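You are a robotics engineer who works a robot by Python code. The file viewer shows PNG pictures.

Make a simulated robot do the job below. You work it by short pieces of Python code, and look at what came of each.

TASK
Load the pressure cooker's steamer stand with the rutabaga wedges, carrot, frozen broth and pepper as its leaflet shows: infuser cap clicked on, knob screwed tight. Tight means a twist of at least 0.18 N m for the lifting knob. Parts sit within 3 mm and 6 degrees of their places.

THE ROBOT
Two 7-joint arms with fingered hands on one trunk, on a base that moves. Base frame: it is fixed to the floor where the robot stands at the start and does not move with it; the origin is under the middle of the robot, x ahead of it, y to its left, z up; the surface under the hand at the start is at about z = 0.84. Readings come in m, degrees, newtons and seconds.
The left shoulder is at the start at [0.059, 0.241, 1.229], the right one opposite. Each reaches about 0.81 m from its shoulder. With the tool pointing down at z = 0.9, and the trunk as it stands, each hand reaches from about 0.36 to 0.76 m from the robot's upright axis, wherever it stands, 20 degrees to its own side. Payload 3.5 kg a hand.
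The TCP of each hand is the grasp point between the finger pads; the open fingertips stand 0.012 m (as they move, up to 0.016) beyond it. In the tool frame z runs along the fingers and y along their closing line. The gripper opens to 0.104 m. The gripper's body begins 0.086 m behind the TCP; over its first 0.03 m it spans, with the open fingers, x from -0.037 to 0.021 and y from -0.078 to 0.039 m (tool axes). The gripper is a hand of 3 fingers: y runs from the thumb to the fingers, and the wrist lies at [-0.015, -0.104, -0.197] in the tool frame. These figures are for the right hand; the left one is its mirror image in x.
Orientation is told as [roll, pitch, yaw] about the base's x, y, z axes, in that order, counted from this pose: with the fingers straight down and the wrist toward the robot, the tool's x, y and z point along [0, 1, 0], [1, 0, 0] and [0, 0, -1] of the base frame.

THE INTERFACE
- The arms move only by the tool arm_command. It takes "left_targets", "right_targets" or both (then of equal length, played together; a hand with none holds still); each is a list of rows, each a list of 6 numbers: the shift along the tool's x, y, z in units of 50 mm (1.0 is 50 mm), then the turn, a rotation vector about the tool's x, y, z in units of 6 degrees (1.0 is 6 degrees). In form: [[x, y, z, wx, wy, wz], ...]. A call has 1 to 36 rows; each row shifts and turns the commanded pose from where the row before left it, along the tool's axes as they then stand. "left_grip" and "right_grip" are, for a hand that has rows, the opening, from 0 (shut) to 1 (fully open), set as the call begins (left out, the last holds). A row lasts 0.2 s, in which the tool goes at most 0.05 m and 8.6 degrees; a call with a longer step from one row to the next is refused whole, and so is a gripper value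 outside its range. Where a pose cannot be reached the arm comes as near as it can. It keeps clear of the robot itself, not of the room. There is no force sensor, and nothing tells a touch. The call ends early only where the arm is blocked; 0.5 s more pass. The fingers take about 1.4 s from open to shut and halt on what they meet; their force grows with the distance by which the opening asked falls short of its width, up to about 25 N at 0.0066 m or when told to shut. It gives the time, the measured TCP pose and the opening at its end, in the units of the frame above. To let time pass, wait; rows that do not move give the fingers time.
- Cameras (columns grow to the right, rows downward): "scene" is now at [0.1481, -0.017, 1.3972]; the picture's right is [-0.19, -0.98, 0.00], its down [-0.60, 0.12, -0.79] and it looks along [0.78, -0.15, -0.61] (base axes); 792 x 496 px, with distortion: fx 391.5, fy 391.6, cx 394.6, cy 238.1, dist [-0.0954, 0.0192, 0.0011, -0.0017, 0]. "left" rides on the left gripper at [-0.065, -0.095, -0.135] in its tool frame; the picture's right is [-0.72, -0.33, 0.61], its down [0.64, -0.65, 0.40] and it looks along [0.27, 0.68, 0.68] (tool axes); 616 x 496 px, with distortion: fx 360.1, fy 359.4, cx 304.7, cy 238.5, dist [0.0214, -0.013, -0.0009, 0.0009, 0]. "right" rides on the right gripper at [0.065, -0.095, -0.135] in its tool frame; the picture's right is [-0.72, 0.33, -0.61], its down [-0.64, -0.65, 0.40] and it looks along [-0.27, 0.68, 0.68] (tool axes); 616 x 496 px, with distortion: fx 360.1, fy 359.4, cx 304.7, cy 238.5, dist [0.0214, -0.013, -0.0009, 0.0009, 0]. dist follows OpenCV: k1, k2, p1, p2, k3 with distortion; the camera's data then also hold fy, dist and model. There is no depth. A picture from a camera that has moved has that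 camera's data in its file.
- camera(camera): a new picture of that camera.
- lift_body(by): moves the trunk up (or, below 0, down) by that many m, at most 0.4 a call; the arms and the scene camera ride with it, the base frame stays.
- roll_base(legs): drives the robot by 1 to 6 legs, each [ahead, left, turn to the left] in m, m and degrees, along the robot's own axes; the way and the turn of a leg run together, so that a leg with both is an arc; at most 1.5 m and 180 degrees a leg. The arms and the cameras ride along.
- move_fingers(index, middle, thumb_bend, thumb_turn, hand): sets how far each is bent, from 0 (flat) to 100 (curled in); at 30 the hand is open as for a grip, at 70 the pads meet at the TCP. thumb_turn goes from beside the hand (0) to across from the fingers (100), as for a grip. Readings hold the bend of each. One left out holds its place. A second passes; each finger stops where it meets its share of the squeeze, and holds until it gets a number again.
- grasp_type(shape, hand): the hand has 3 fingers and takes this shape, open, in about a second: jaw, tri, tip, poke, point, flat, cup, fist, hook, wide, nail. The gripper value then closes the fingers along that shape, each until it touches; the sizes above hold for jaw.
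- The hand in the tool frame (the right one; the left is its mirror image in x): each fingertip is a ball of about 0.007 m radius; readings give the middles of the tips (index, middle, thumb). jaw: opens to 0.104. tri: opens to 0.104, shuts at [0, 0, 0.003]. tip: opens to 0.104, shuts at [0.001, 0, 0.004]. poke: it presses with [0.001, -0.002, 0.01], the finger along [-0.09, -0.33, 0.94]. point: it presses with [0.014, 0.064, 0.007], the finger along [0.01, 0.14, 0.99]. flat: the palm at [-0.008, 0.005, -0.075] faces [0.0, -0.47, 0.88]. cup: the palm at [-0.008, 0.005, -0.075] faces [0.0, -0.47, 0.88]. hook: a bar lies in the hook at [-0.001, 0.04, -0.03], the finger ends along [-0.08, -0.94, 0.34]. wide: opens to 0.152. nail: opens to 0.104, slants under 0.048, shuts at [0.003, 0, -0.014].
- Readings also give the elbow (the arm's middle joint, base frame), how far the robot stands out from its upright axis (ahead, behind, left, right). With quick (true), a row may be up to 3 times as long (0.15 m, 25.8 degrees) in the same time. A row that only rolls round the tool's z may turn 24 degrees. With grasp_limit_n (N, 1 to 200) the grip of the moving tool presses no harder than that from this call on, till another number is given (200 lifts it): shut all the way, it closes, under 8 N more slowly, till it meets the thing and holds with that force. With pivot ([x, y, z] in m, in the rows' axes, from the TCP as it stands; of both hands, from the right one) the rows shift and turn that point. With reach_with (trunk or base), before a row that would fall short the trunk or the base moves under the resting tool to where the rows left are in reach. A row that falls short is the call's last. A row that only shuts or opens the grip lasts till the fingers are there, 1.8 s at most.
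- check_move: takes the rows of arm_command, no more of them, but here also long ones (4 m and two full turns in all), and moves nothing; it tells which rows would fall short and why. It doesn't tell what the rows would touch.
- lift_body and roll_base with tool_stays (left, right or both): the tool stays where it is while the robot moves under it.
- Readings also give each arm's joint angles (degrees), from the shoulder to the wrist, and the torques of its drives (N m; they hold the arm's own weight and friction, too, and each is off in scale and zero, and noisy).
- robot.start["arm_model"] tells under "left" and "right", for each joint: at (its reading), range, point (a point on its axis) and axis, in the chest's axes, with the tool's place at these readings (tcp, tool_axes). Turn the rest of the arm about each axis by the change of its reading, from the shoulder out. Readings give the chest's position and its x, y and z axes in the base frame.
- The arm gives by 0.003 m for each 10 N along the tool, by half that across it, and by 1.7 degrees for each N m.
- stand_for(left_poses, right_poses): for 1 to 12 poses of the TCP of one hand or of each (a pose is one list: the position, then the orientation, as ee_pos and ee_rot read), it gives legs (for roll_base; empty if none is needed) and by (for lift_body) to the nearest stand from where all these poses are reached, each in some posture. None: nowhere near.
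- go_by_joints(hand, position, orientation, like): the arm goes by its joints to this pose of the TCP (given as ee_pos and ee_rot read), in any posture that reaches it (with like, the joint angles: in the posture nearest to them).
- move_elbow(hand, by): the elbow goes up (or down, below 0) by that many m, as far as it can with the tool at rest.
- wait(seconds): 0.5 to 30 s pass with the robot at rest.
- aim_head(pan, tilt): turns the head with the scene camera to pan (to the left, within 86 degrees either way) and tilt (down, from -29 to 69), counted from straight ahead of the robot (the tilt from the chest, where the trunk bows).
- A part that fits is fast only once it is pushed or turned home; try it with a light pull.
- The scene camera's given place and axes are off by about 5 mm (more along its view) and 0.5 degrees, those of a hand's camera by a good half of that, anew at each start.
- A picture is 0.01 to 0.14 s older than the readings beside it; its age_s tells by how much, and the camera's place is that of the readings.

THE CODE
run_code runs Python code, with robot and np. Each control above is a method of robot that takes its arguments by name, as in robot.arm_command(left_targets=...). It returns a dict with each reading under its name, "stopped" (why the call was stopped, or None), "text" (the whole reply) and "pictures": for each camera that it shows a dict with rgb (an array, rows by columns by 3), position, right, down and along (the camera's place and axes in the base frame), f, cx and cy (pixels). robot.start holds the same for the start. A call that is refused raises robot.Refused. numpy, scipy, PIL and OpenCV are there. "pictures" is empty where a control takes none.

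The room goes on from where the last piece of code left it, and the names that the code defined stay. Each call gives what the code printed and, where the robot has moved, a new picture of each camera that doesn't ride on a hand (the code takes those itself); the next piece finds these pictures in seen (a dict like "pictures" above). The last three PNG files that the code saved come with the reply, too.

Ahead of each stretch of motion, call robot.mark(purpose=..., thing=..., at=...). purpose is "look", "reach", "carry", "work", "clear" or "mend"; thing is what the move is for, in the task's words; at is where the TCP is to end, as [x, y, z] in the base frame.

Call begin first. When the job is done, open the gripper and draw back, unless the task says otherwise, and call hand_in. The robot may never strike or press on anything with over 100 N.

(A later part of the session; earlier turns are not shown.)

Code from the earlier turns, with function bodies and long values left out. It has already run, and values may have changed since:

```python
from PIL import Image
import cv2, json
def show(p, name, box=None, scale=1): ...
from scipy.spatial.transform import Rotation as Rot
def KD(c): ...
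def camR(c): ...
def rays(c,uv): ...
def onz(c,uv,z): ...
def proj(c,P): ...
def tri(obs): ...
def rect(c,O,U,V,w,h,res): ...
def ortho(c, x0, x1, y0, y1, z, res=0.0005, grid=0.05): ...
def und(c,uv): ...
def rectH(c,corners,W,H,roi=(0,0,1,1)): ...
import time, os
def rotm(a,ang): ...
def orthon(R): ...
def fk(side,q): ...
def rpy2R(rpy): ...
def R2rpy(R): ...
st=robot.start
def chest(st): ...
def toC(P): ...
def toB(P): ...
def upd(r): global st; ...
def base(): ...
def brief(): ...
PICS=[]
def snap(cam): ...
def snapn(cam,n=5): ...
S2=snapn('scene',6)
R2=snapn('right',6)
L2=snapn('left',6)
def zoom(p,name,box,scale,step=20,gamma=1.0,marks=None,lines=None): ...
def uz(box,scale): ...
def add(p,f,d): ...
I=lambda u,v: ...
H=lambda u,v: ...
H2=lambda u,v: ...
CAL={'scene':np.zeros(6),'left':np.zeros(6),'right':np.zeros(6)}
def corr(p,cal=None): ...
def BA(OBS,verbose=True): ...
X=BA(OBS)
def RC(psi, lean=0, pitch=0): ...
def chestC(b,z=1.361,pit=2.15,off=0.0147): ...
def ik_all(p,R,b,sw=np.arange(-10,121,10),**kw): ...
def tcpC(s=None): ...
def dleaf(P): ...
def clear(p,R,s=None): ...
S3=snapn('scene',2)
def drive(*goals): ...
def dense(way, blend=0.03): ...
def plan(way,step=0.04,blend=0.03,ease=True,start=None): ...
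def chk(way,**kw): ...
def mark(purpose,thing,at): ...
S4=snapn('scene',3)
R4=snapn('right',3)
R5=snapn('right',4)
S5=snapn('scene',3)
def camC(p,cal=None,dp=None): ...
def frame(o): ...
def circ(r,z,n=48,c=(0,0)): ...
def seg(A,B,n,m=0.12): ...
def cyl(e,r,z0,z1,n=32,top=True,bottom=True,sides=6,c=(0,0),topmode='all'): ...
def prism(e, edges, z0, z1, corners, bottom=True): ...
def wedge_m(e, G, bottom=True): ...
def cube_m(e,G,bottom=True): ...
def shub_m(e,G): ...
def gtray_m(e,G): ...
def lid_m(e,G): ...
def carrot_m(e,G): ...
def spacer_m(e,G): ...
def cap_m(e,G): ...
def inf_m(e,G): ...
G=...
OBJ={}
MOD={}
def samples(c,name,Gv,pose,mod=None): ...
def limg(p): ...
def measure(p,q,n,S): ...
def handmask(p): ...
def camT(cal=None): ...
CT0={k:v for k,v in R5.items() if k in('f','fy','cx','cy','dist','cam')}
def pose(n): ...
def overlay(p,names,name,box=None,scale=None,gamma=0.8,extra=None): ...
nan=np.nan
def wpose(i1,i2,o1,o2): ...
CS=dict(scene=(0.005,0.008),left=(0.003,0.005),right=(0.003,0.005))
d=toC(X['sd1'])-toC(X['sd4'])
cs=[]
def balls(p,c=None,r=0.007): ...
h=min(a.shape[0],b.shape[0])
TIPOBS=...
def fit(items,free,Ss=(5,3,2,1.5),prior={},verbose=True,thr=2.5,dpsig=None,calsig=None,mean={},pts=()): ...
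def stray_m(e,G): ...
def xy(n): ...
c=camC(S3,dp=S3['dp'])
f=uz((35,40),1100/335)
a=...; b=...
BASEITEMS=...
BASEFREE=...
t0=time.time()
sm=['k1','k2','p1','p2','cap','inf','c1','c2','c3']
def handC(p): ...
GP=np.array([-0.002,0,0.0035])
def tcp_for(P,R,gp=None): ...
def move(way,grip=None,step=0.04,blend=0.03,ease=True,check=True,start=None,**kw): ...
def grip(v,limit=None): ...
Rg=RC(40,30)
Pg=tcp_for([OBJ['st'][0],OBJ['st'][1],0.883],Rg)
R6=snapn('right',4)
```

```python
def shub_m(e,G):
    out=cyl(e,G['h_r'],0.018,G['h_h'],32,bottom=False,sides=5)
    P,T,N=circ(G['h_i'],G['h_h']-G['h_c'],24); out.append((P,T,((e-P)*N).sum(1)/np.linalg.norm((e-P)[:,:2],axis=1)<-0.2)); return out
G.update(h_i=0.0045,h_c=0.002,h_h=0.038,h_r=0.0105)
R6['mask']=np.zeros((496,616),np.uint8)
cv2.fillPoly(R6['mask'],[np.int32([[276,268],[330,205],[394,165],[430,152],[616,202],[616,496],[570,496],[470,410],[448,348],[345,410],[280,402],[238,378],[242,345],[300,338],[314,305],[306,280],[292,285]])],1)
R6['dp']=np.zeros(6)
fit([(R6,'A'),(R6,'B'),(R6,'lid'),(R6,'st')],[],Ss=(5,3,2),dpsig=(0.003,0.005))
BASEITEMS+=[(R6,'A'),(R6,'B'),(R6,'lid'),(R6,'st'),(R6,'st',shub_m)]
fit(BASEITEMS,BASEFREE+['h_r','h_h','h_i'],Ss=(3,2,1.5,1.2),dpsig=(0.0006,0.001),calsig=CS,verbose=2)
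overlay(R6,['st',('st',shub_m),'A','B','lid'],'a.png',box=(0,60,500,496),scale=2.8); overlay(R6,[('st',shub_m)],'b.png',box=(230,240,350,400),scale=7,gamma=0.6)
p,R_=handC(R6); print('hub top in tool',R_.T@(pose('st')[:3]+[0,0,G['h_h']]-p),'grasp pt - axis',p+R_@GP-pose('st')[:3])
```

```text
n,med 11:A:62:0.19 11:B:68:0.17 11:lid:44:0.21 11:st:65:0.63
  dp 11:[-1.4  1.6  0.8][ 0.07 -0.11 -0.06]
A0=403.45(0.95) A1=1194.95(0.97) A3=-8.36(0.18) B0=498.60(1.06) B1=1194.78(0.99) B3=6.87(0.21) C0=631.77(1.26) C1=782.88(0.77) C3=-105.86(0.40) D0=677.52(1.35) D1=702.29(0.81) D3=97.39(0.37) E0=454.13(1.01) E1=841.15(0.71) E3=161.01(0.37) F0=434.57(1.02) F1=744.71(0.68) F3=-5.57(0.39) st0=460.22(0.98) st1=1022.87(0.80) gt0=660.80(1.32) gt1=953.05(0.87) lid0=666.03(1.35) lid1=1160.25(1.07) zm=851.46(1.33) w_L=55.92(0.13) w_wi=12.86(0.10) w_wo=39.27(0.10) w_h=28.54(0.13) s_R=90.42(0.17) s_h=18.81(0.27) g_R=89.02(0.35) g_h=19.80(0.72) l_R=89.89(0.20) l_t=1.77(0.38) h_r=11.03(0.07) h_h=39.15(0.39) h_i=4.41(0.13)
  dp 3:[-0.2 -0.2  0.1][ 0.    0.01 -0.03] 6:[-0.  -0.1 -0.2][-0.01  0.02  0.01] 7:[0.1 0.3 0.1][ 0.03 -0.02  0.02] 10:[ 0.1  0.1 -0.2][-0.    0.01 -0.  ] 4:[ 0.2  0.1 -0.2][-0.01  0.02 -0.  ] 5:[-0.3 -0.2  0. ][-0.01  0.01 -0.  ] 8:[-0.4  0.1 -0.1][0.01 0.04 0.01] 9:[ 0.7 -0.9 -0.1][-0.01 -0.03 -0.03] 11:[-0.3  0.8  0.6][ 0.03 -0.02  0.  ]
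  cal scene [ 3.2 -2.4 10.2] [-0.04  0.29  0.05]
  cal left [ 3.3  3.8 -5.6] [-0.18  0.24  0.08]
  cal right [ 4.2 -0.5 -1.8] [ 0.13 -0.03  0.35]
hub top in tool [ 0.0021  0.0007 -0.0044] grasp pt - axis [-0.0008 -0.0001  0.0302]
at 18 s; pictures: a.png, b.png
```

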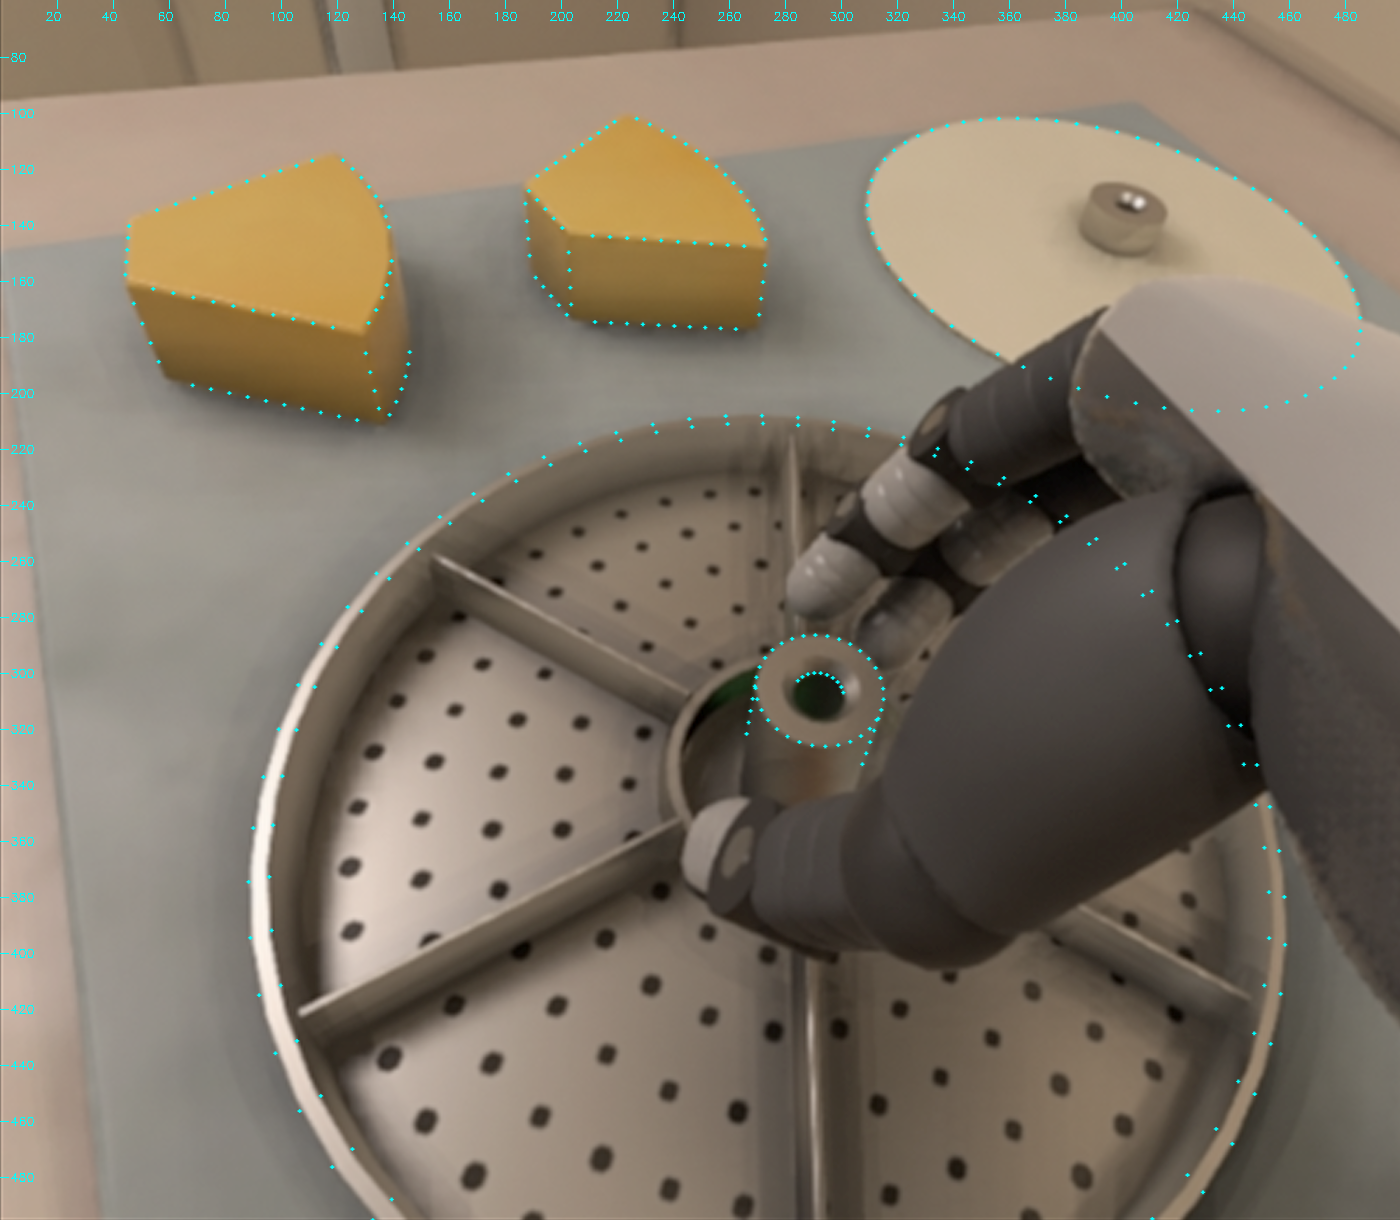

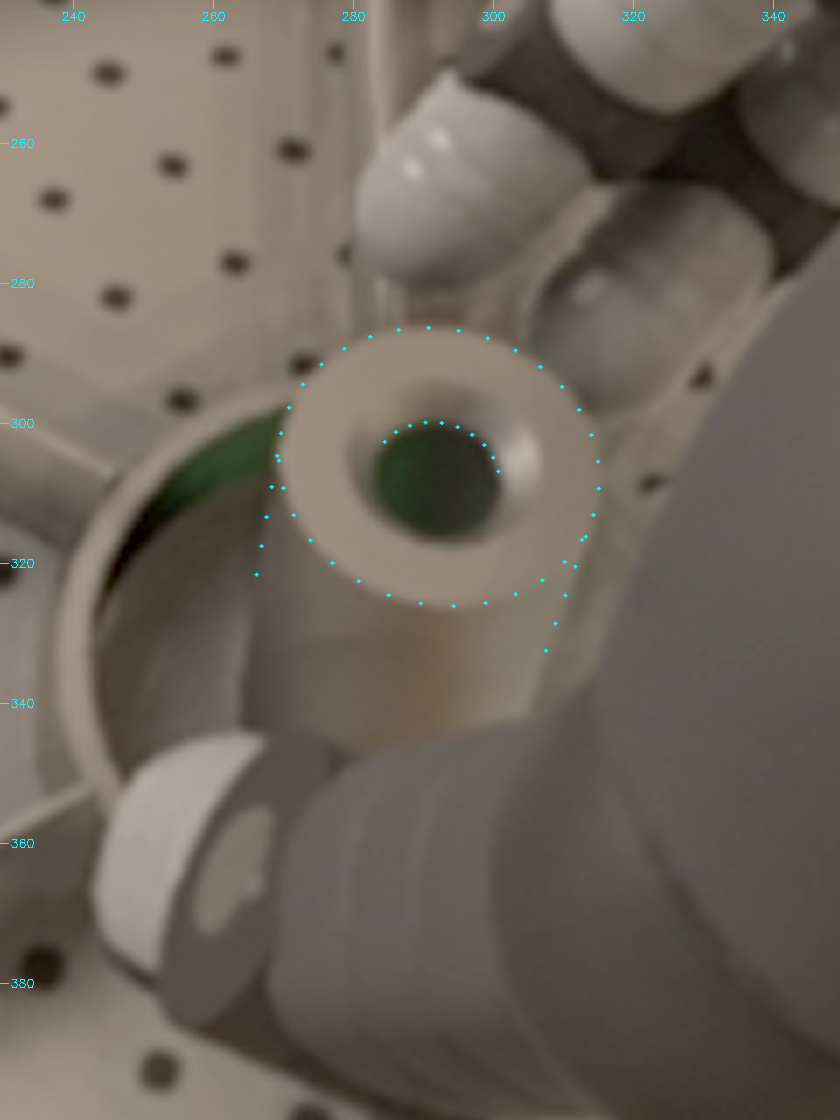

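```python
grip(0.0)
R7=snapn('right',3)
mark("carry","steel tray",[0.653,0.245,0.885])
p,R_=handC(R7)
move([(p+[0,0,0.06],Rg)],step=0.02,start=handC(R7)); brief()
R8=snapn('right',4); S8=snapn('scene',2)
a=zoom(R7,None,(60,180,480,496),2); b=zoom(R8,None,(60,180,480,496),2); Image.fromarray(np.hstack([a,b])).save('a.png')
print(st['right_fingertips'])
```

```text
gap 0.011 bend [70.0, 65.0, 64.0, 100.0] tips [[0.0069, 0.0072, 0.0027], [-0.0122, 0.0141, 0.0041], [0.0011, -0.014, 0.0026]]
rows 4 err mm [0.5 1.2 0.9] (reading [1.  2.4 0.7] ) deg [ 0.23  0.05 -0.04] gap 0.0 elbow [0.448 0.636 1.259] q [-21.2, 73.2, -19.4, 115.0, 8.6, -22.3, 101.6]
t 20.9 base [-0.0238  0.8711 60.9   ] R tcp(C) [0.4606 1.0242 0.9455] rot [30.1, -0.1, 19.4] gap 0.0 bend [70.0, 71.0, 70.0, 100.0]
  q [-21.2, 73.2, -19.4, 115.0, 8.6, -22.3, 101.6] tau [3.32, 7.83, 3.88, 1.72, -0.2, 0.28, 0.05] elbow [0.448 0.636 1.259] chest [-0.0127  0.8864  1.3594]
[[0.0073, 0.0052, 0.0029], [-0.011, 0.0041, 0.0042], [0.0004, -0.0071, 0.0043]]
at 21 s; pictures: scene, a.png
```

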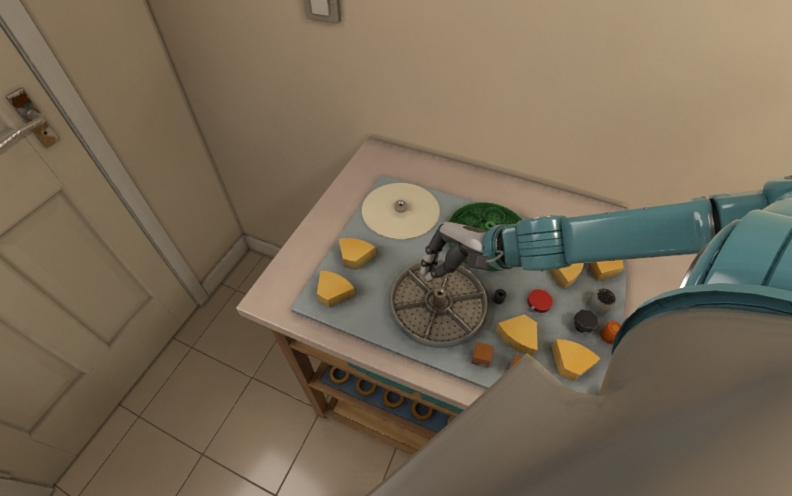

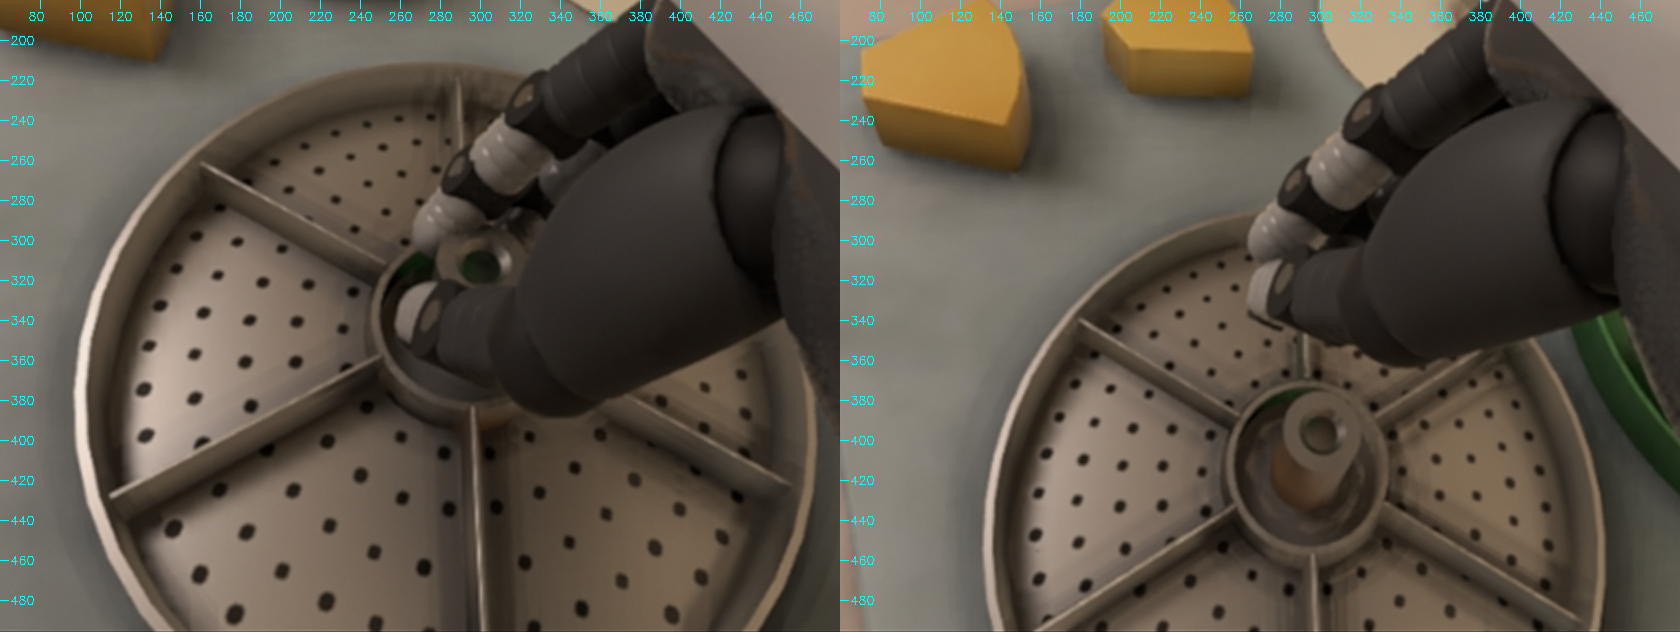

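```python
def setmask(p,poly):
    p['mask']=np.zeros((496,616),np.uint8); cv2.fillPoly(p['mask'],[np.int32(poly)],1)
setmask(R7,[[262,290],[280,255],[330,205],[394,165],[430,152],[616,202],[616,496],[570,496],[470,400],[448,342],[345,392],[310,385],[275,366],[255,345],[258,320],[300,322],[318,315],[316,292],[296,292],[278,308],[264,305]])
setmask(R8,[[260,290],[280,255],[330,205],[394,165],[430,152],[616,202],[616,496],[570,496],[470,400],[448,338],[345,367],[310,360],[275,346],[260,335]])
OBJ['st7']=list(OBJ['st']); MOD['st7']=stray_m; OBJ['st8']=list(OBJ['st']); MOD['st8']=stray_m
for p,n,uv in((R7,'st7',(301,309)),(R8,'st8',(301,395))):
    p['dp']=np.zeros(6); fit([(p,'A'),(p,'B')],[],Ss=(3,2),dpsig=(0.001,0.001))
    OBJ[n][:2]=onz(camC(p,dp=p['dp']),uv,G['zm']+G['h_h'])[:2]
    OBJ[n]=[OBJ[n][0],OBJ[n][1],G['zm'],0,0,0]
    fit([(p,n),(p,n,shub_m)],[(n,i) for i in(0,1,2,4,5)],Ss=(4,2.5,1.5),prior={(n,2):0.001,(n,4):1.,(n,5):1.})
p,R_=handC(R7); t,Ro=frame(pose('st7'))
for T in R7['st']['right_fingertips']:
    q=Ro.T@(p+R_@np.array(T)-t); print('ball in tray frame',(q*1000).round(1),'r',np.hypot(*q[:2]).round(4),'s,y',(np.array([q@[-np.sin(.698),np.cos(.698),0],q@[np.cos(.698),np.sin(.698),0]])*1000).round(1))
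overlay(R7,['st7',('st7',shub_m)],'a.png',box=(240,240,370,390),scale=7,gamma=0.6); overlay(R8,['st8',('st8',shub_m)],'b.png',box=(100,240,500,496),scale=3,gamma=0.7)
overlay(S8,['st8','p1','c1','gt'],'c.png');
```

```text
n,med 12:A:62:0.12 12:B:67:0.12
  dp 12:[-0.2  0.7  0.7][ 0.02 -0.01  0.03]
st70=462.26(0.07) st71=1018.16(0.09) st72=851.96(0.13) st74=-0.18(0.13) st75=0.04(0.17)
  n,med 12:st7:55:0.41 12:st7:15:0.07

  n,med 13:A:61:0.13 13:B:68:0.14
  dp 13:[ 0.2  0.4 -1. ][-0.   -0.02  0.03]
st80=462.57(0.11) st81=999.74(0.12) st82=851.64(0.18) st84=0.26(0.16) st85=-0.10(0.15)
  n,med 13:st8:55:0.31 13:st8:47:0.21
ball in tray frame [-2.1 14.5 34.7] r 0.0147 s,y [12.5  7.7]
ball in tray frame [13.4  6.9 23.9] r 0.015 s,y [-3.3 14.7]
ball in tray frame [-15.1  -3.   31.8] r 0.0154 s,y [  7.4 -13.5]
at 21 s; pictures: a.png, b.png, c.png
```

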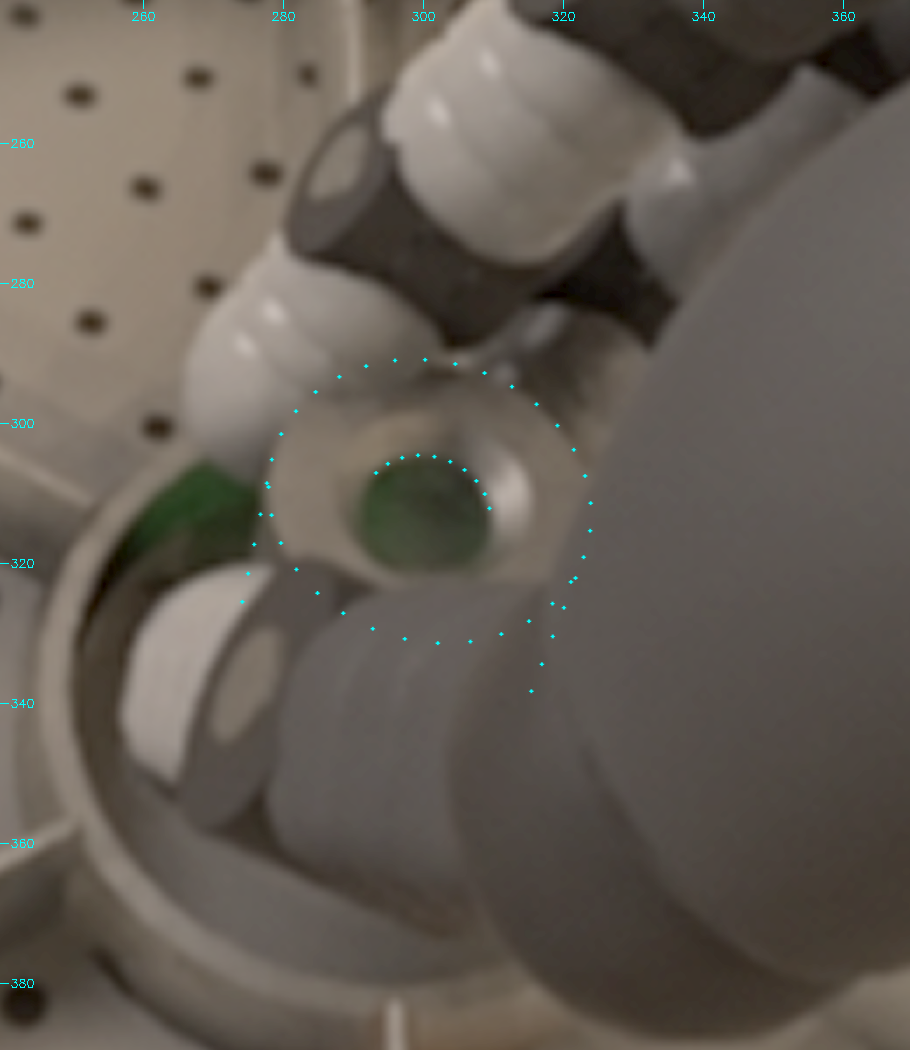

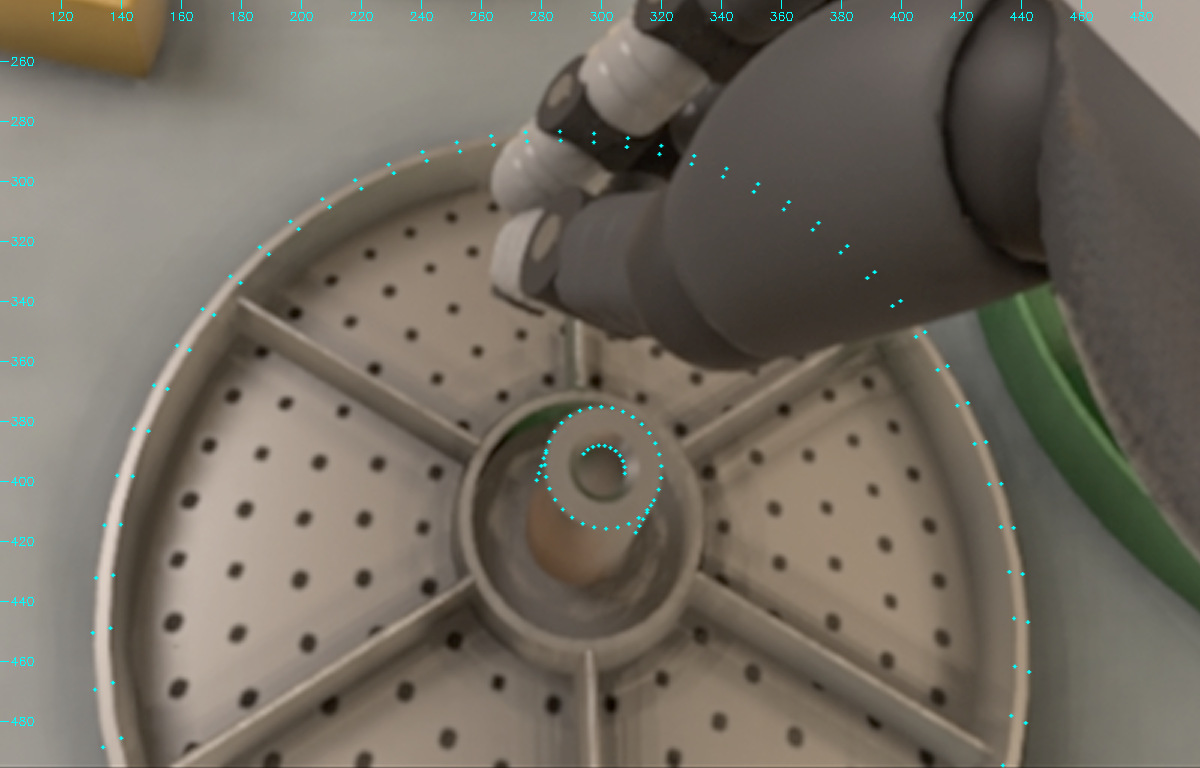

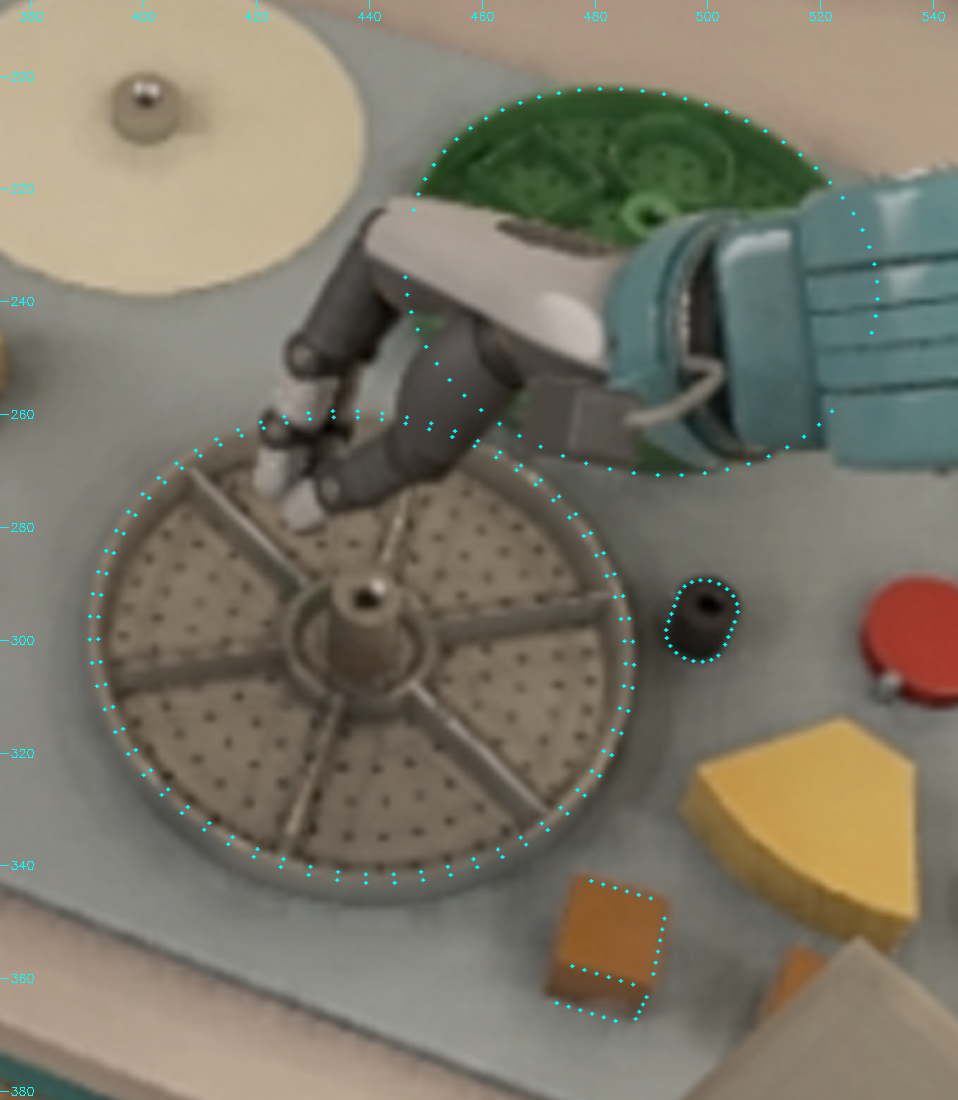

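```python
OBJ['st'][:2]=OBJ['st8'][:2]; OBJ['st_old']=[0.46022,1.02287,nan,0]; MOD['st_old']=stray_m
BASEITEMS=[(it[0],'st_old')+tuple(it[2:]) if it[1]=='st' else it for it in BASEITEMS]; BASEFREE=[('st_old',k[1]) if k[0]=='st' else k for k in BASEFREE]
HUB=np.array([OBJ['st'][0],OBJ['st'][1],0.882])
mark("mend","steel tray",HUB)
upd(robot.grasp_type(shape='tip',hand='right')); print(st['right_fingertips'],st['right_bend'],st['right_finger_gap'])
move([(tcp_for(HUB+[0,0,0.028],Rg,[0.001,0,0.0035]),Rg)],grip=0.36,step=0.02)
print(st['right_fingertips'],st['right_bend'])
R9=snapn('right',3); zoom(R9,'a.png',(100,150,500,496),3,gamma=0.7,lines=balls(R9));
```

```text
[[0.0008, 0.0559, 0.0035], [-0.0093, -0.0042, -0.0457], [0.0, -0.0509, 0.0041]] [33.0, 92.0, 33.0, 98.0] 0.0945
rows 4 err mm [-0.2  0.5 -0.1] (reading [0.3 2.  1. ] ) deg [-0.25 -0.17 -0.4 ] gap 0.0415 elbow [0.437 0.625 1.243] q [-26.6, 69.0, -16.7, 110.2, 3.6, -17.8, 101.5]
[[0.0012, 0.0258, 0.0045], [-0.0087, -0.0038, -0.0471], [0.0, -0.0282, 0.0033]] [55.0, 93.0, 52.0, 100.0]
at 23 s; pictures: scene, a.png
```

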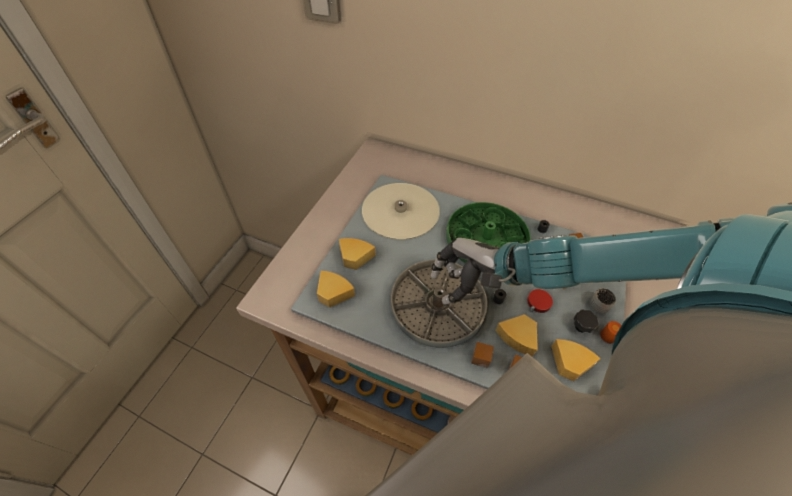

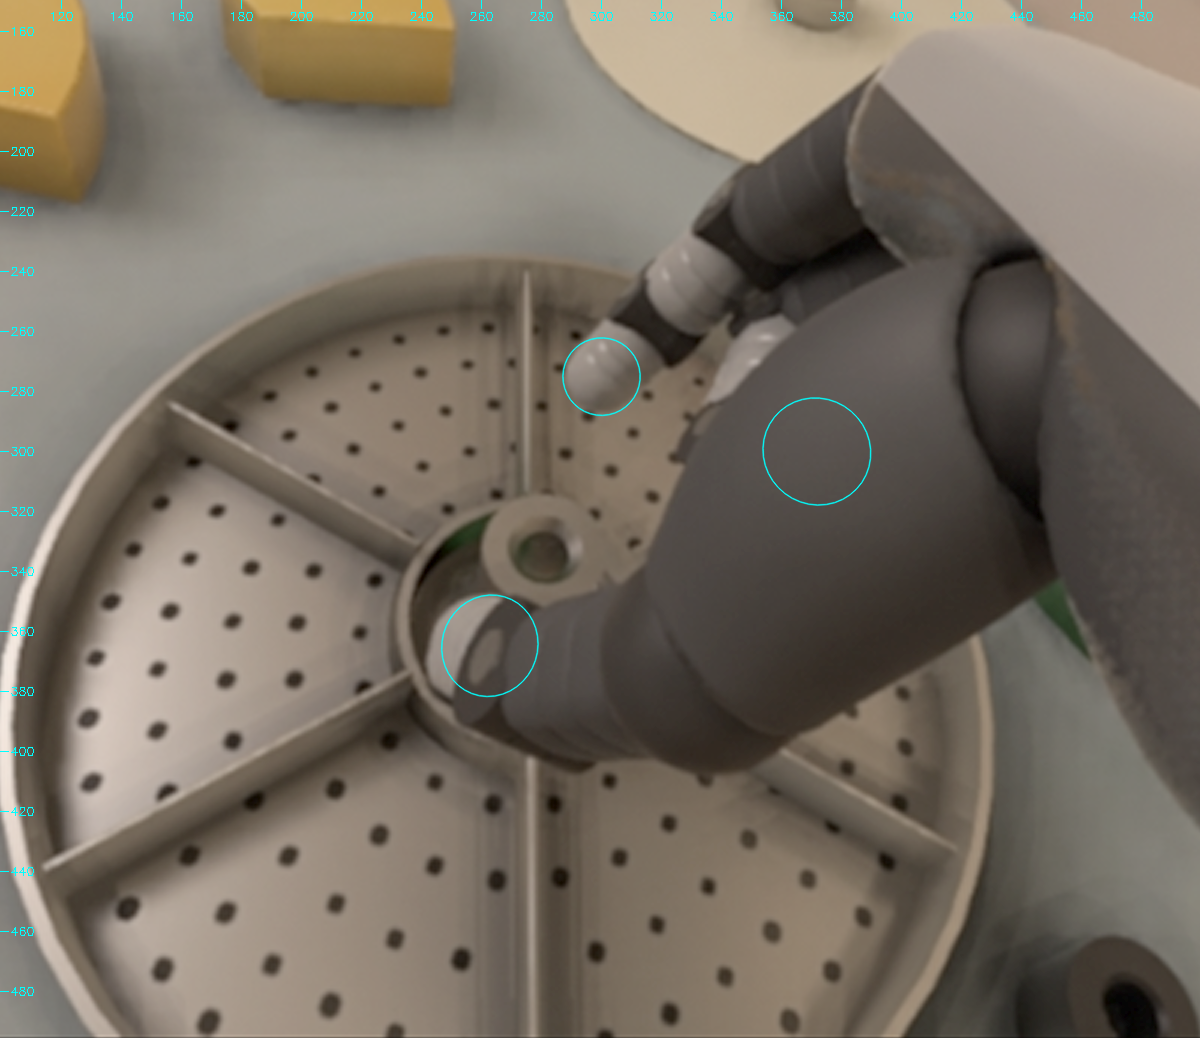

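```python
def handmask(p):
    if 'mask' in p: return p['mask']
    m=np.zeros(p['rgb'].shape[:2],np.uint8)
    if p['cam']=='right' and p.get('st'):
        cv2.fillPoly(m,[np.int32([[378,195],[392,164],[430,152],[515,178],[616,202],[616,496],[570,496],[470,415],[440,345],[400,300],[385,235]])],1)
        T=np.array(p['st']['right_fingertips']); c=camT()
        for tip,root,r0,r1,b in((T[0],[0.012,0.018,-0.078],0.0075,0.013,0.014),(T[1],[-0.014,0.018,-0.078],0.0075,0.013,0.014 if T[1][2]>-0.02 else 0.02),(T[2],[0.002,-0.043,-0.072],0.009,0.021,-0.011)):
            root=np.array(root); bul=np.array([0,b,0 if tip[2]>-0.02 else 0.02])
            for t in np.linspace(0,1,20):
                P=tip*(1-t)+root*t+bul*4*t*(1-t)*0.8; q=proj(c,P); cv2.circle(m,(int(q[0]),int(q[1])),int((r0*(1-t)+r1*t)*360/np.linalg.norm(P-c['position']))+3,1,-1)
    p['mask']=m; return m
def maskview(p,name,scale=1.5):
    m=handmask(p); cs,_=cv2.findContours(m,cv2.RETR_LIST,cv2.CHAIN_APPROX_NONE); return zoom(p,name,(0,0,616,496),scale,lines=[c[:,0] for c in cs],gamma=0.7)
TRAYM=lambda p,n:[(p,n),(p,n,shub_m)]
GPT=np.array([0.0009,-0.001,0.0039])
OBJ['t']=[OBJ['st'][0],OBJ['st'][1],G['zm'],0,0,0]; MOD['t']=stray_m
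fit(TRAYM(R9,'t'),[('t',i) for i in(0,1,2)],Ss=(4,2.5,1.5),prior={('t',2):0.001})
maskview(R9,'b.png')
Pg=tcp_for(pose('t')[:3]+[0,0,0.031],Rg,GPT)
move([(Pg,Rg)],grip=0.28,step=0.015,start=handC(R9))
R10=snapn('right',3)
fit(TRAYM(R10,'t'),[('t',i) for i in(0,1,2)],Ss=(4,2.5,1.5),prior={('t',2):0.001})
def ballsin(p,n):
    pp,R_=handC(p); t,Ro=frame(pose(n)); y=R_[:,1].copy(); y[2]=0; y/=np.linalg.norm(y); s=np.cross([0,0,1],y)
    for nm,T in zip(('index','middle','thumb'),p['st']['right_fingertips']):
        q=pp+R_@np.array(T)-t; print(' ',nm,'s,y,h',(np.array([q@s,q@y,q[2]])*1000).round(1))
ballsin(R10,'t')
overlay(R10,['t',('t',shub_m)],'a.png',box=(80,190,480,496),scale=3);
```

```text
t0=462.84(0.06) t1=999.18(0.10) t2=851.66(0.15)
  n,med 15:t:58:0.50 15:t:32:0.17
rows 3 err mm [ 0.2 -0.6  0.2] (reading [-0.6 -1.2 -0.8] ) deg [0.21 0.05 0.16] gap 0.0254 elbow [0.426 0.628 1.224] q [-22.4, 64.9, -21.0, 103.9, 3.1, -13.6, 98.5]
t0=462.64(0.05) t1=1000.30(0.08) t2=852.41(0.12)
  n,med 16:t:58:0.61 16:t:45:0.16
  index s,y,h [-1.  21.7 29.4]
  middle s,y,h [-34.8  -3.6  70.6]
  thumb s,y,h [ -2.6 -22.2  30. ]
at 24 s; pictures: scene, b.png, a.png
```

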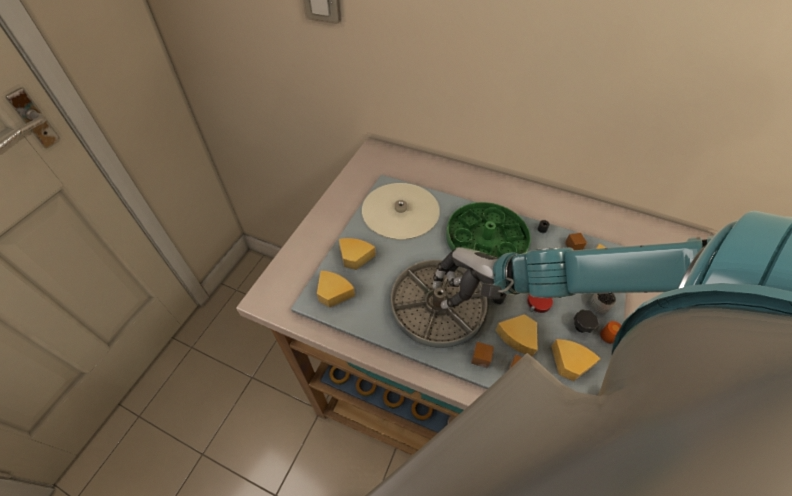

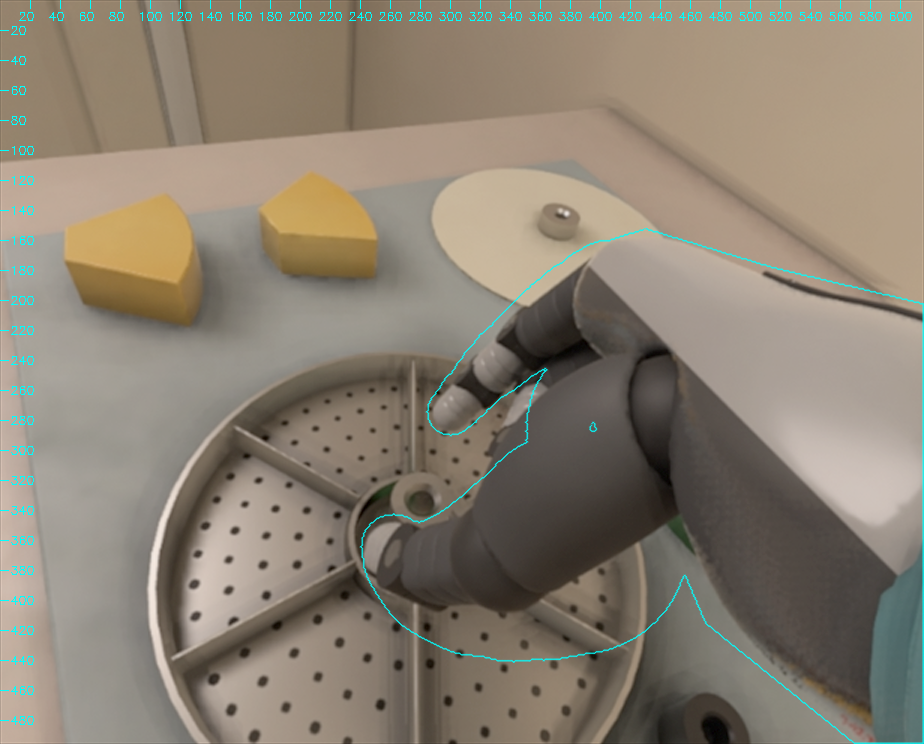

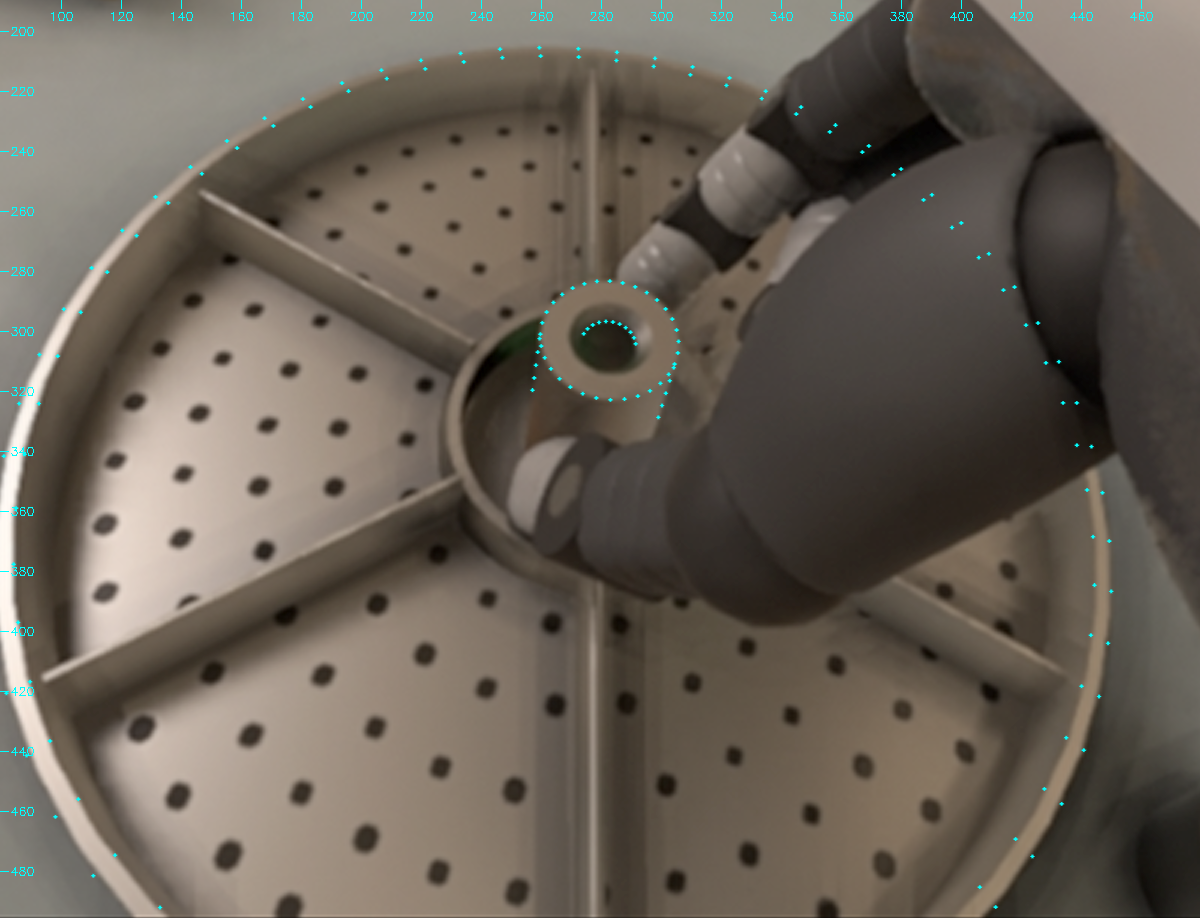

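```python
p,R_=handC(R10); sdir=np.array([-np.sin(np.radians(40)),np.cos(np.radians(40)),0])
move([(p+sdir*0.0014+[0,0,0.0008],R_)],start=handC(R10))
grip(0.0,limit=12)
R11=snapn('right',3)
OBJ['t'][2]=G['zm']
fit(TRAYM(R11,'t'),[('t',i) for i in(0,1,2,4,5)],Ss=(4,2.5,1.5),prior={('t',2):0.001,('t',4):1,('t',5):1}); ballsin(R11,'t')
overlay(R11,['t',('t',shub_m)],'a.png',box=(200,220,400,420),scale=5);
```

```text
rows 1 err mm [ 0.9 -0.6 -0.3] (reading [ 1.7 -0.9  0.6] ) deg [-0.08  0.01  0.02] gap 0.0267 elbow [0.427 0.626 1.222] q [-22.1, 65.0, -21.3, 104.0, 3.3, -13.9, 98.4]
gap 0.0146 bend [63.0, 97.0, 64.0, 100.0] tips [[0.0012, 0.0151, 0.0035], [-0.0076, -0.004, -0.0524], [-0.0003, -0.0159, 0.003]]
t0=462.54(0.07) t1=1001.13(0.09) t2=852.39(0.15) t4=0.35(0.12) t5=-0.43(0.14)
  n,med 17:t:66:0.58 17:t:31:0.20
  index s,y,h [-2.  15.1 31.2]
  middle s,y,h [-37.7  -4.   75.1]
  thumb s,y,h [ -3.5 -15.9  30.8]
at 26 s; pictures: scene, a.png
```

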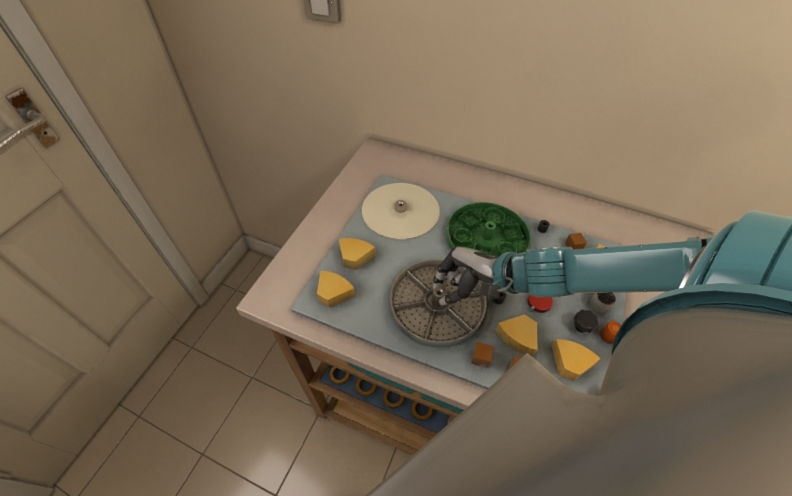

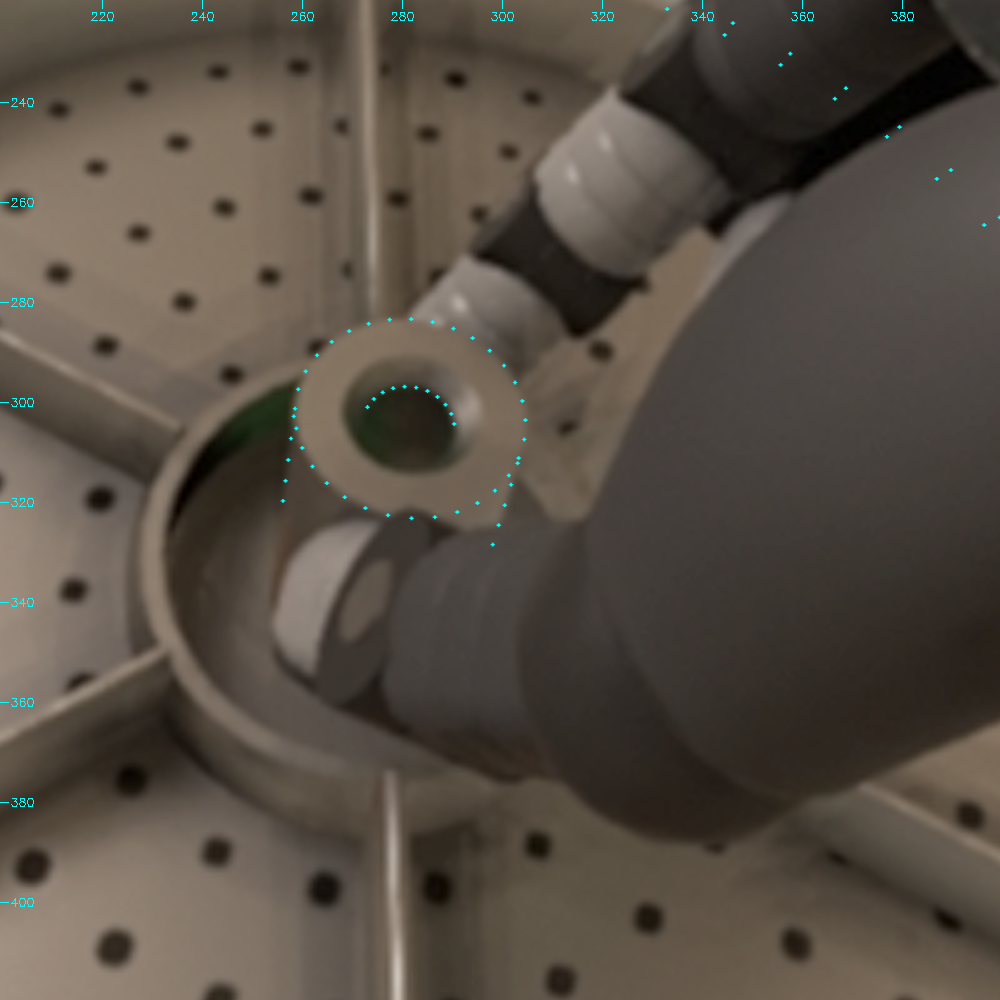

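```python
upd(robot.wait(seconds=1.5))
R12=snapn('right',3)
fit(TRAYM(R12,'t'),[('t',i) for i in(0,1,2,4,5)],Ss=(4,2.5,1.5),prior={('t',2):0.001,('t',4):1,('t',5):1}); ballsin(R12,'t')
print(R11['position'],R12['position'],st['right_fingertips'])
def shift(a,b,box):
    f=lambda p:cv2.cvtColor(p['rgb'][box[1]:box[3],box[0]:box[2]],cv2.COLOR_RGB2GRAY).astype(np.float32)
    W=np.eye(2,3,dtype=np.float32); cc,W=cv2.findTransformECC(f(a),f(b),W,cv2.MOTION_TRANSLATION); return W[:,2].round(2),round(cc,3)
print('tray',shift(R10,R11,(110,300,220,480)),shift(R11,R12,(110,300,220,480)),'wedges',shift(R10,R11,(20,80,260,190)),shift(R11,R12,(20,80,260,190)))
```

```text
t0=462.45(0.06) t1=1001.22(0.08) t2=852.49(0.14) t4=0.35(0.12) t5=-0.49(0.13)
  n,med 18:t:65:0.56 18:t:31:0.19
  index s,y,h [-2.  15.1 31.1]
  middle s,y,h [-41.9  -3.   80.1]
  thumb s,y,h [ -3.5 -15.9  30.7]
[0.6992 0.7302 1.0352] [0.6992 0.7303 1.0352] [[0.0012, 0.0151, 0.0035], [-0.0087, -0.003, -0.059], [-0.0003, -0.0159, 0.003]]
tray (array([0.23, 3.61], dtype=float32), 0.958) (array([0.28, 1.03], dtype=float32), 0.994) wedges (array([-0.79,  1.54], dtype=float32), 0.999) (array([0.25, 0.19], dtype=float32), 0.995)
at 28 s; pictures: scene
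```

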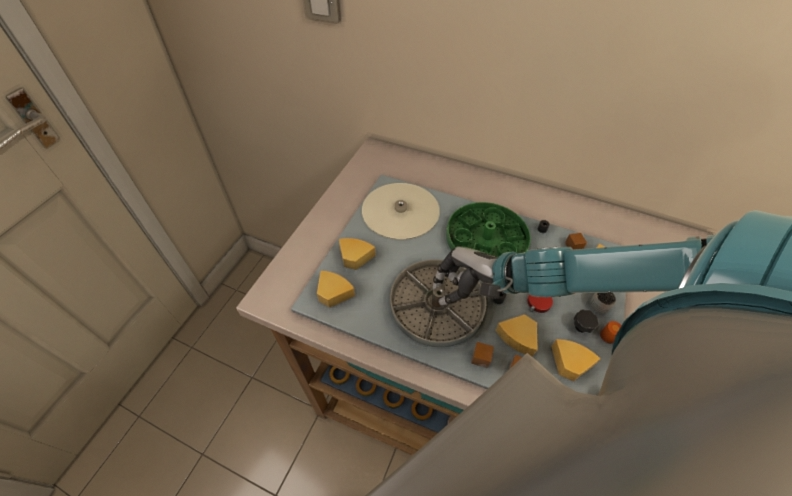

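```python
mark("carry","steel tray",[0.653,0.245,0.885])
p,R_=handC(R12)
move([(p+[0,0,0.012],R_)],step=0.008,start=handC(R12)); brief()
R13=snapn('right',3)
OBJ['t'][2]+=0.011
fit(TRAYM(R13,'t'),[('t',i) for i in(0,1,2,4,5)],Ss=(6,4,2.5,1.5),prior={('t',2):0.003,('t',4):3,('t',5):3}); ballsin(R13,'t')
print('tray',shift(R12,R13,(110,300,220,480)))
overlay(R13,['t',('t',shub_m)],'a.png',box=(60,180,480,496),scale=2.8);
```

```text
rows 3 err mm [-0.6  0.8  2.2] (reading [-0.8 -0.6  1.4] ) deg [ 0.12  0.01 -0.04] gap 0.0147 elbow [0.43  0.626 1.234] q [-24.3, 66.8, -19.0, 106.8, 3.8, -15.3, 99.4]
t 28.9 base [-0.0238  0.8711 60.9   ] R tcp(C) [0.4648 0.997  0.8994] rot [30.2, 0.0, 19.6] gap 0.0147 bend [64.0, 100.0, 64.0, 100.0]
  q [-24.3, 66.8, -19.0, 106.8, 3.8, -15.3, 99.4] tau [2.47, 7.71, 4.39, 2.39, -0.25, 0.48, 0.13] elbow [0.43  0.626 1.234] chest [-0.0126  0.8865  1.3594]
t0=461.17(0.07) t1=1001.89(0.08) t2=866.73(0.14) t4=0.32(0.11) t5=0.74(0.14)
  n,med 19:t:62:0.70 19:t:31:0.21
  index s,y,h [-2.1 14.9 29.9]
  middle s,y,h [-42.3  -2.4  80.1]
  thumb s,y,h [ -2.7 -15.7  31.5]
tray (array([-2.69, -7.47], dtype=float32), 0.845)
at 29 s; pictures: scene, a.png
```

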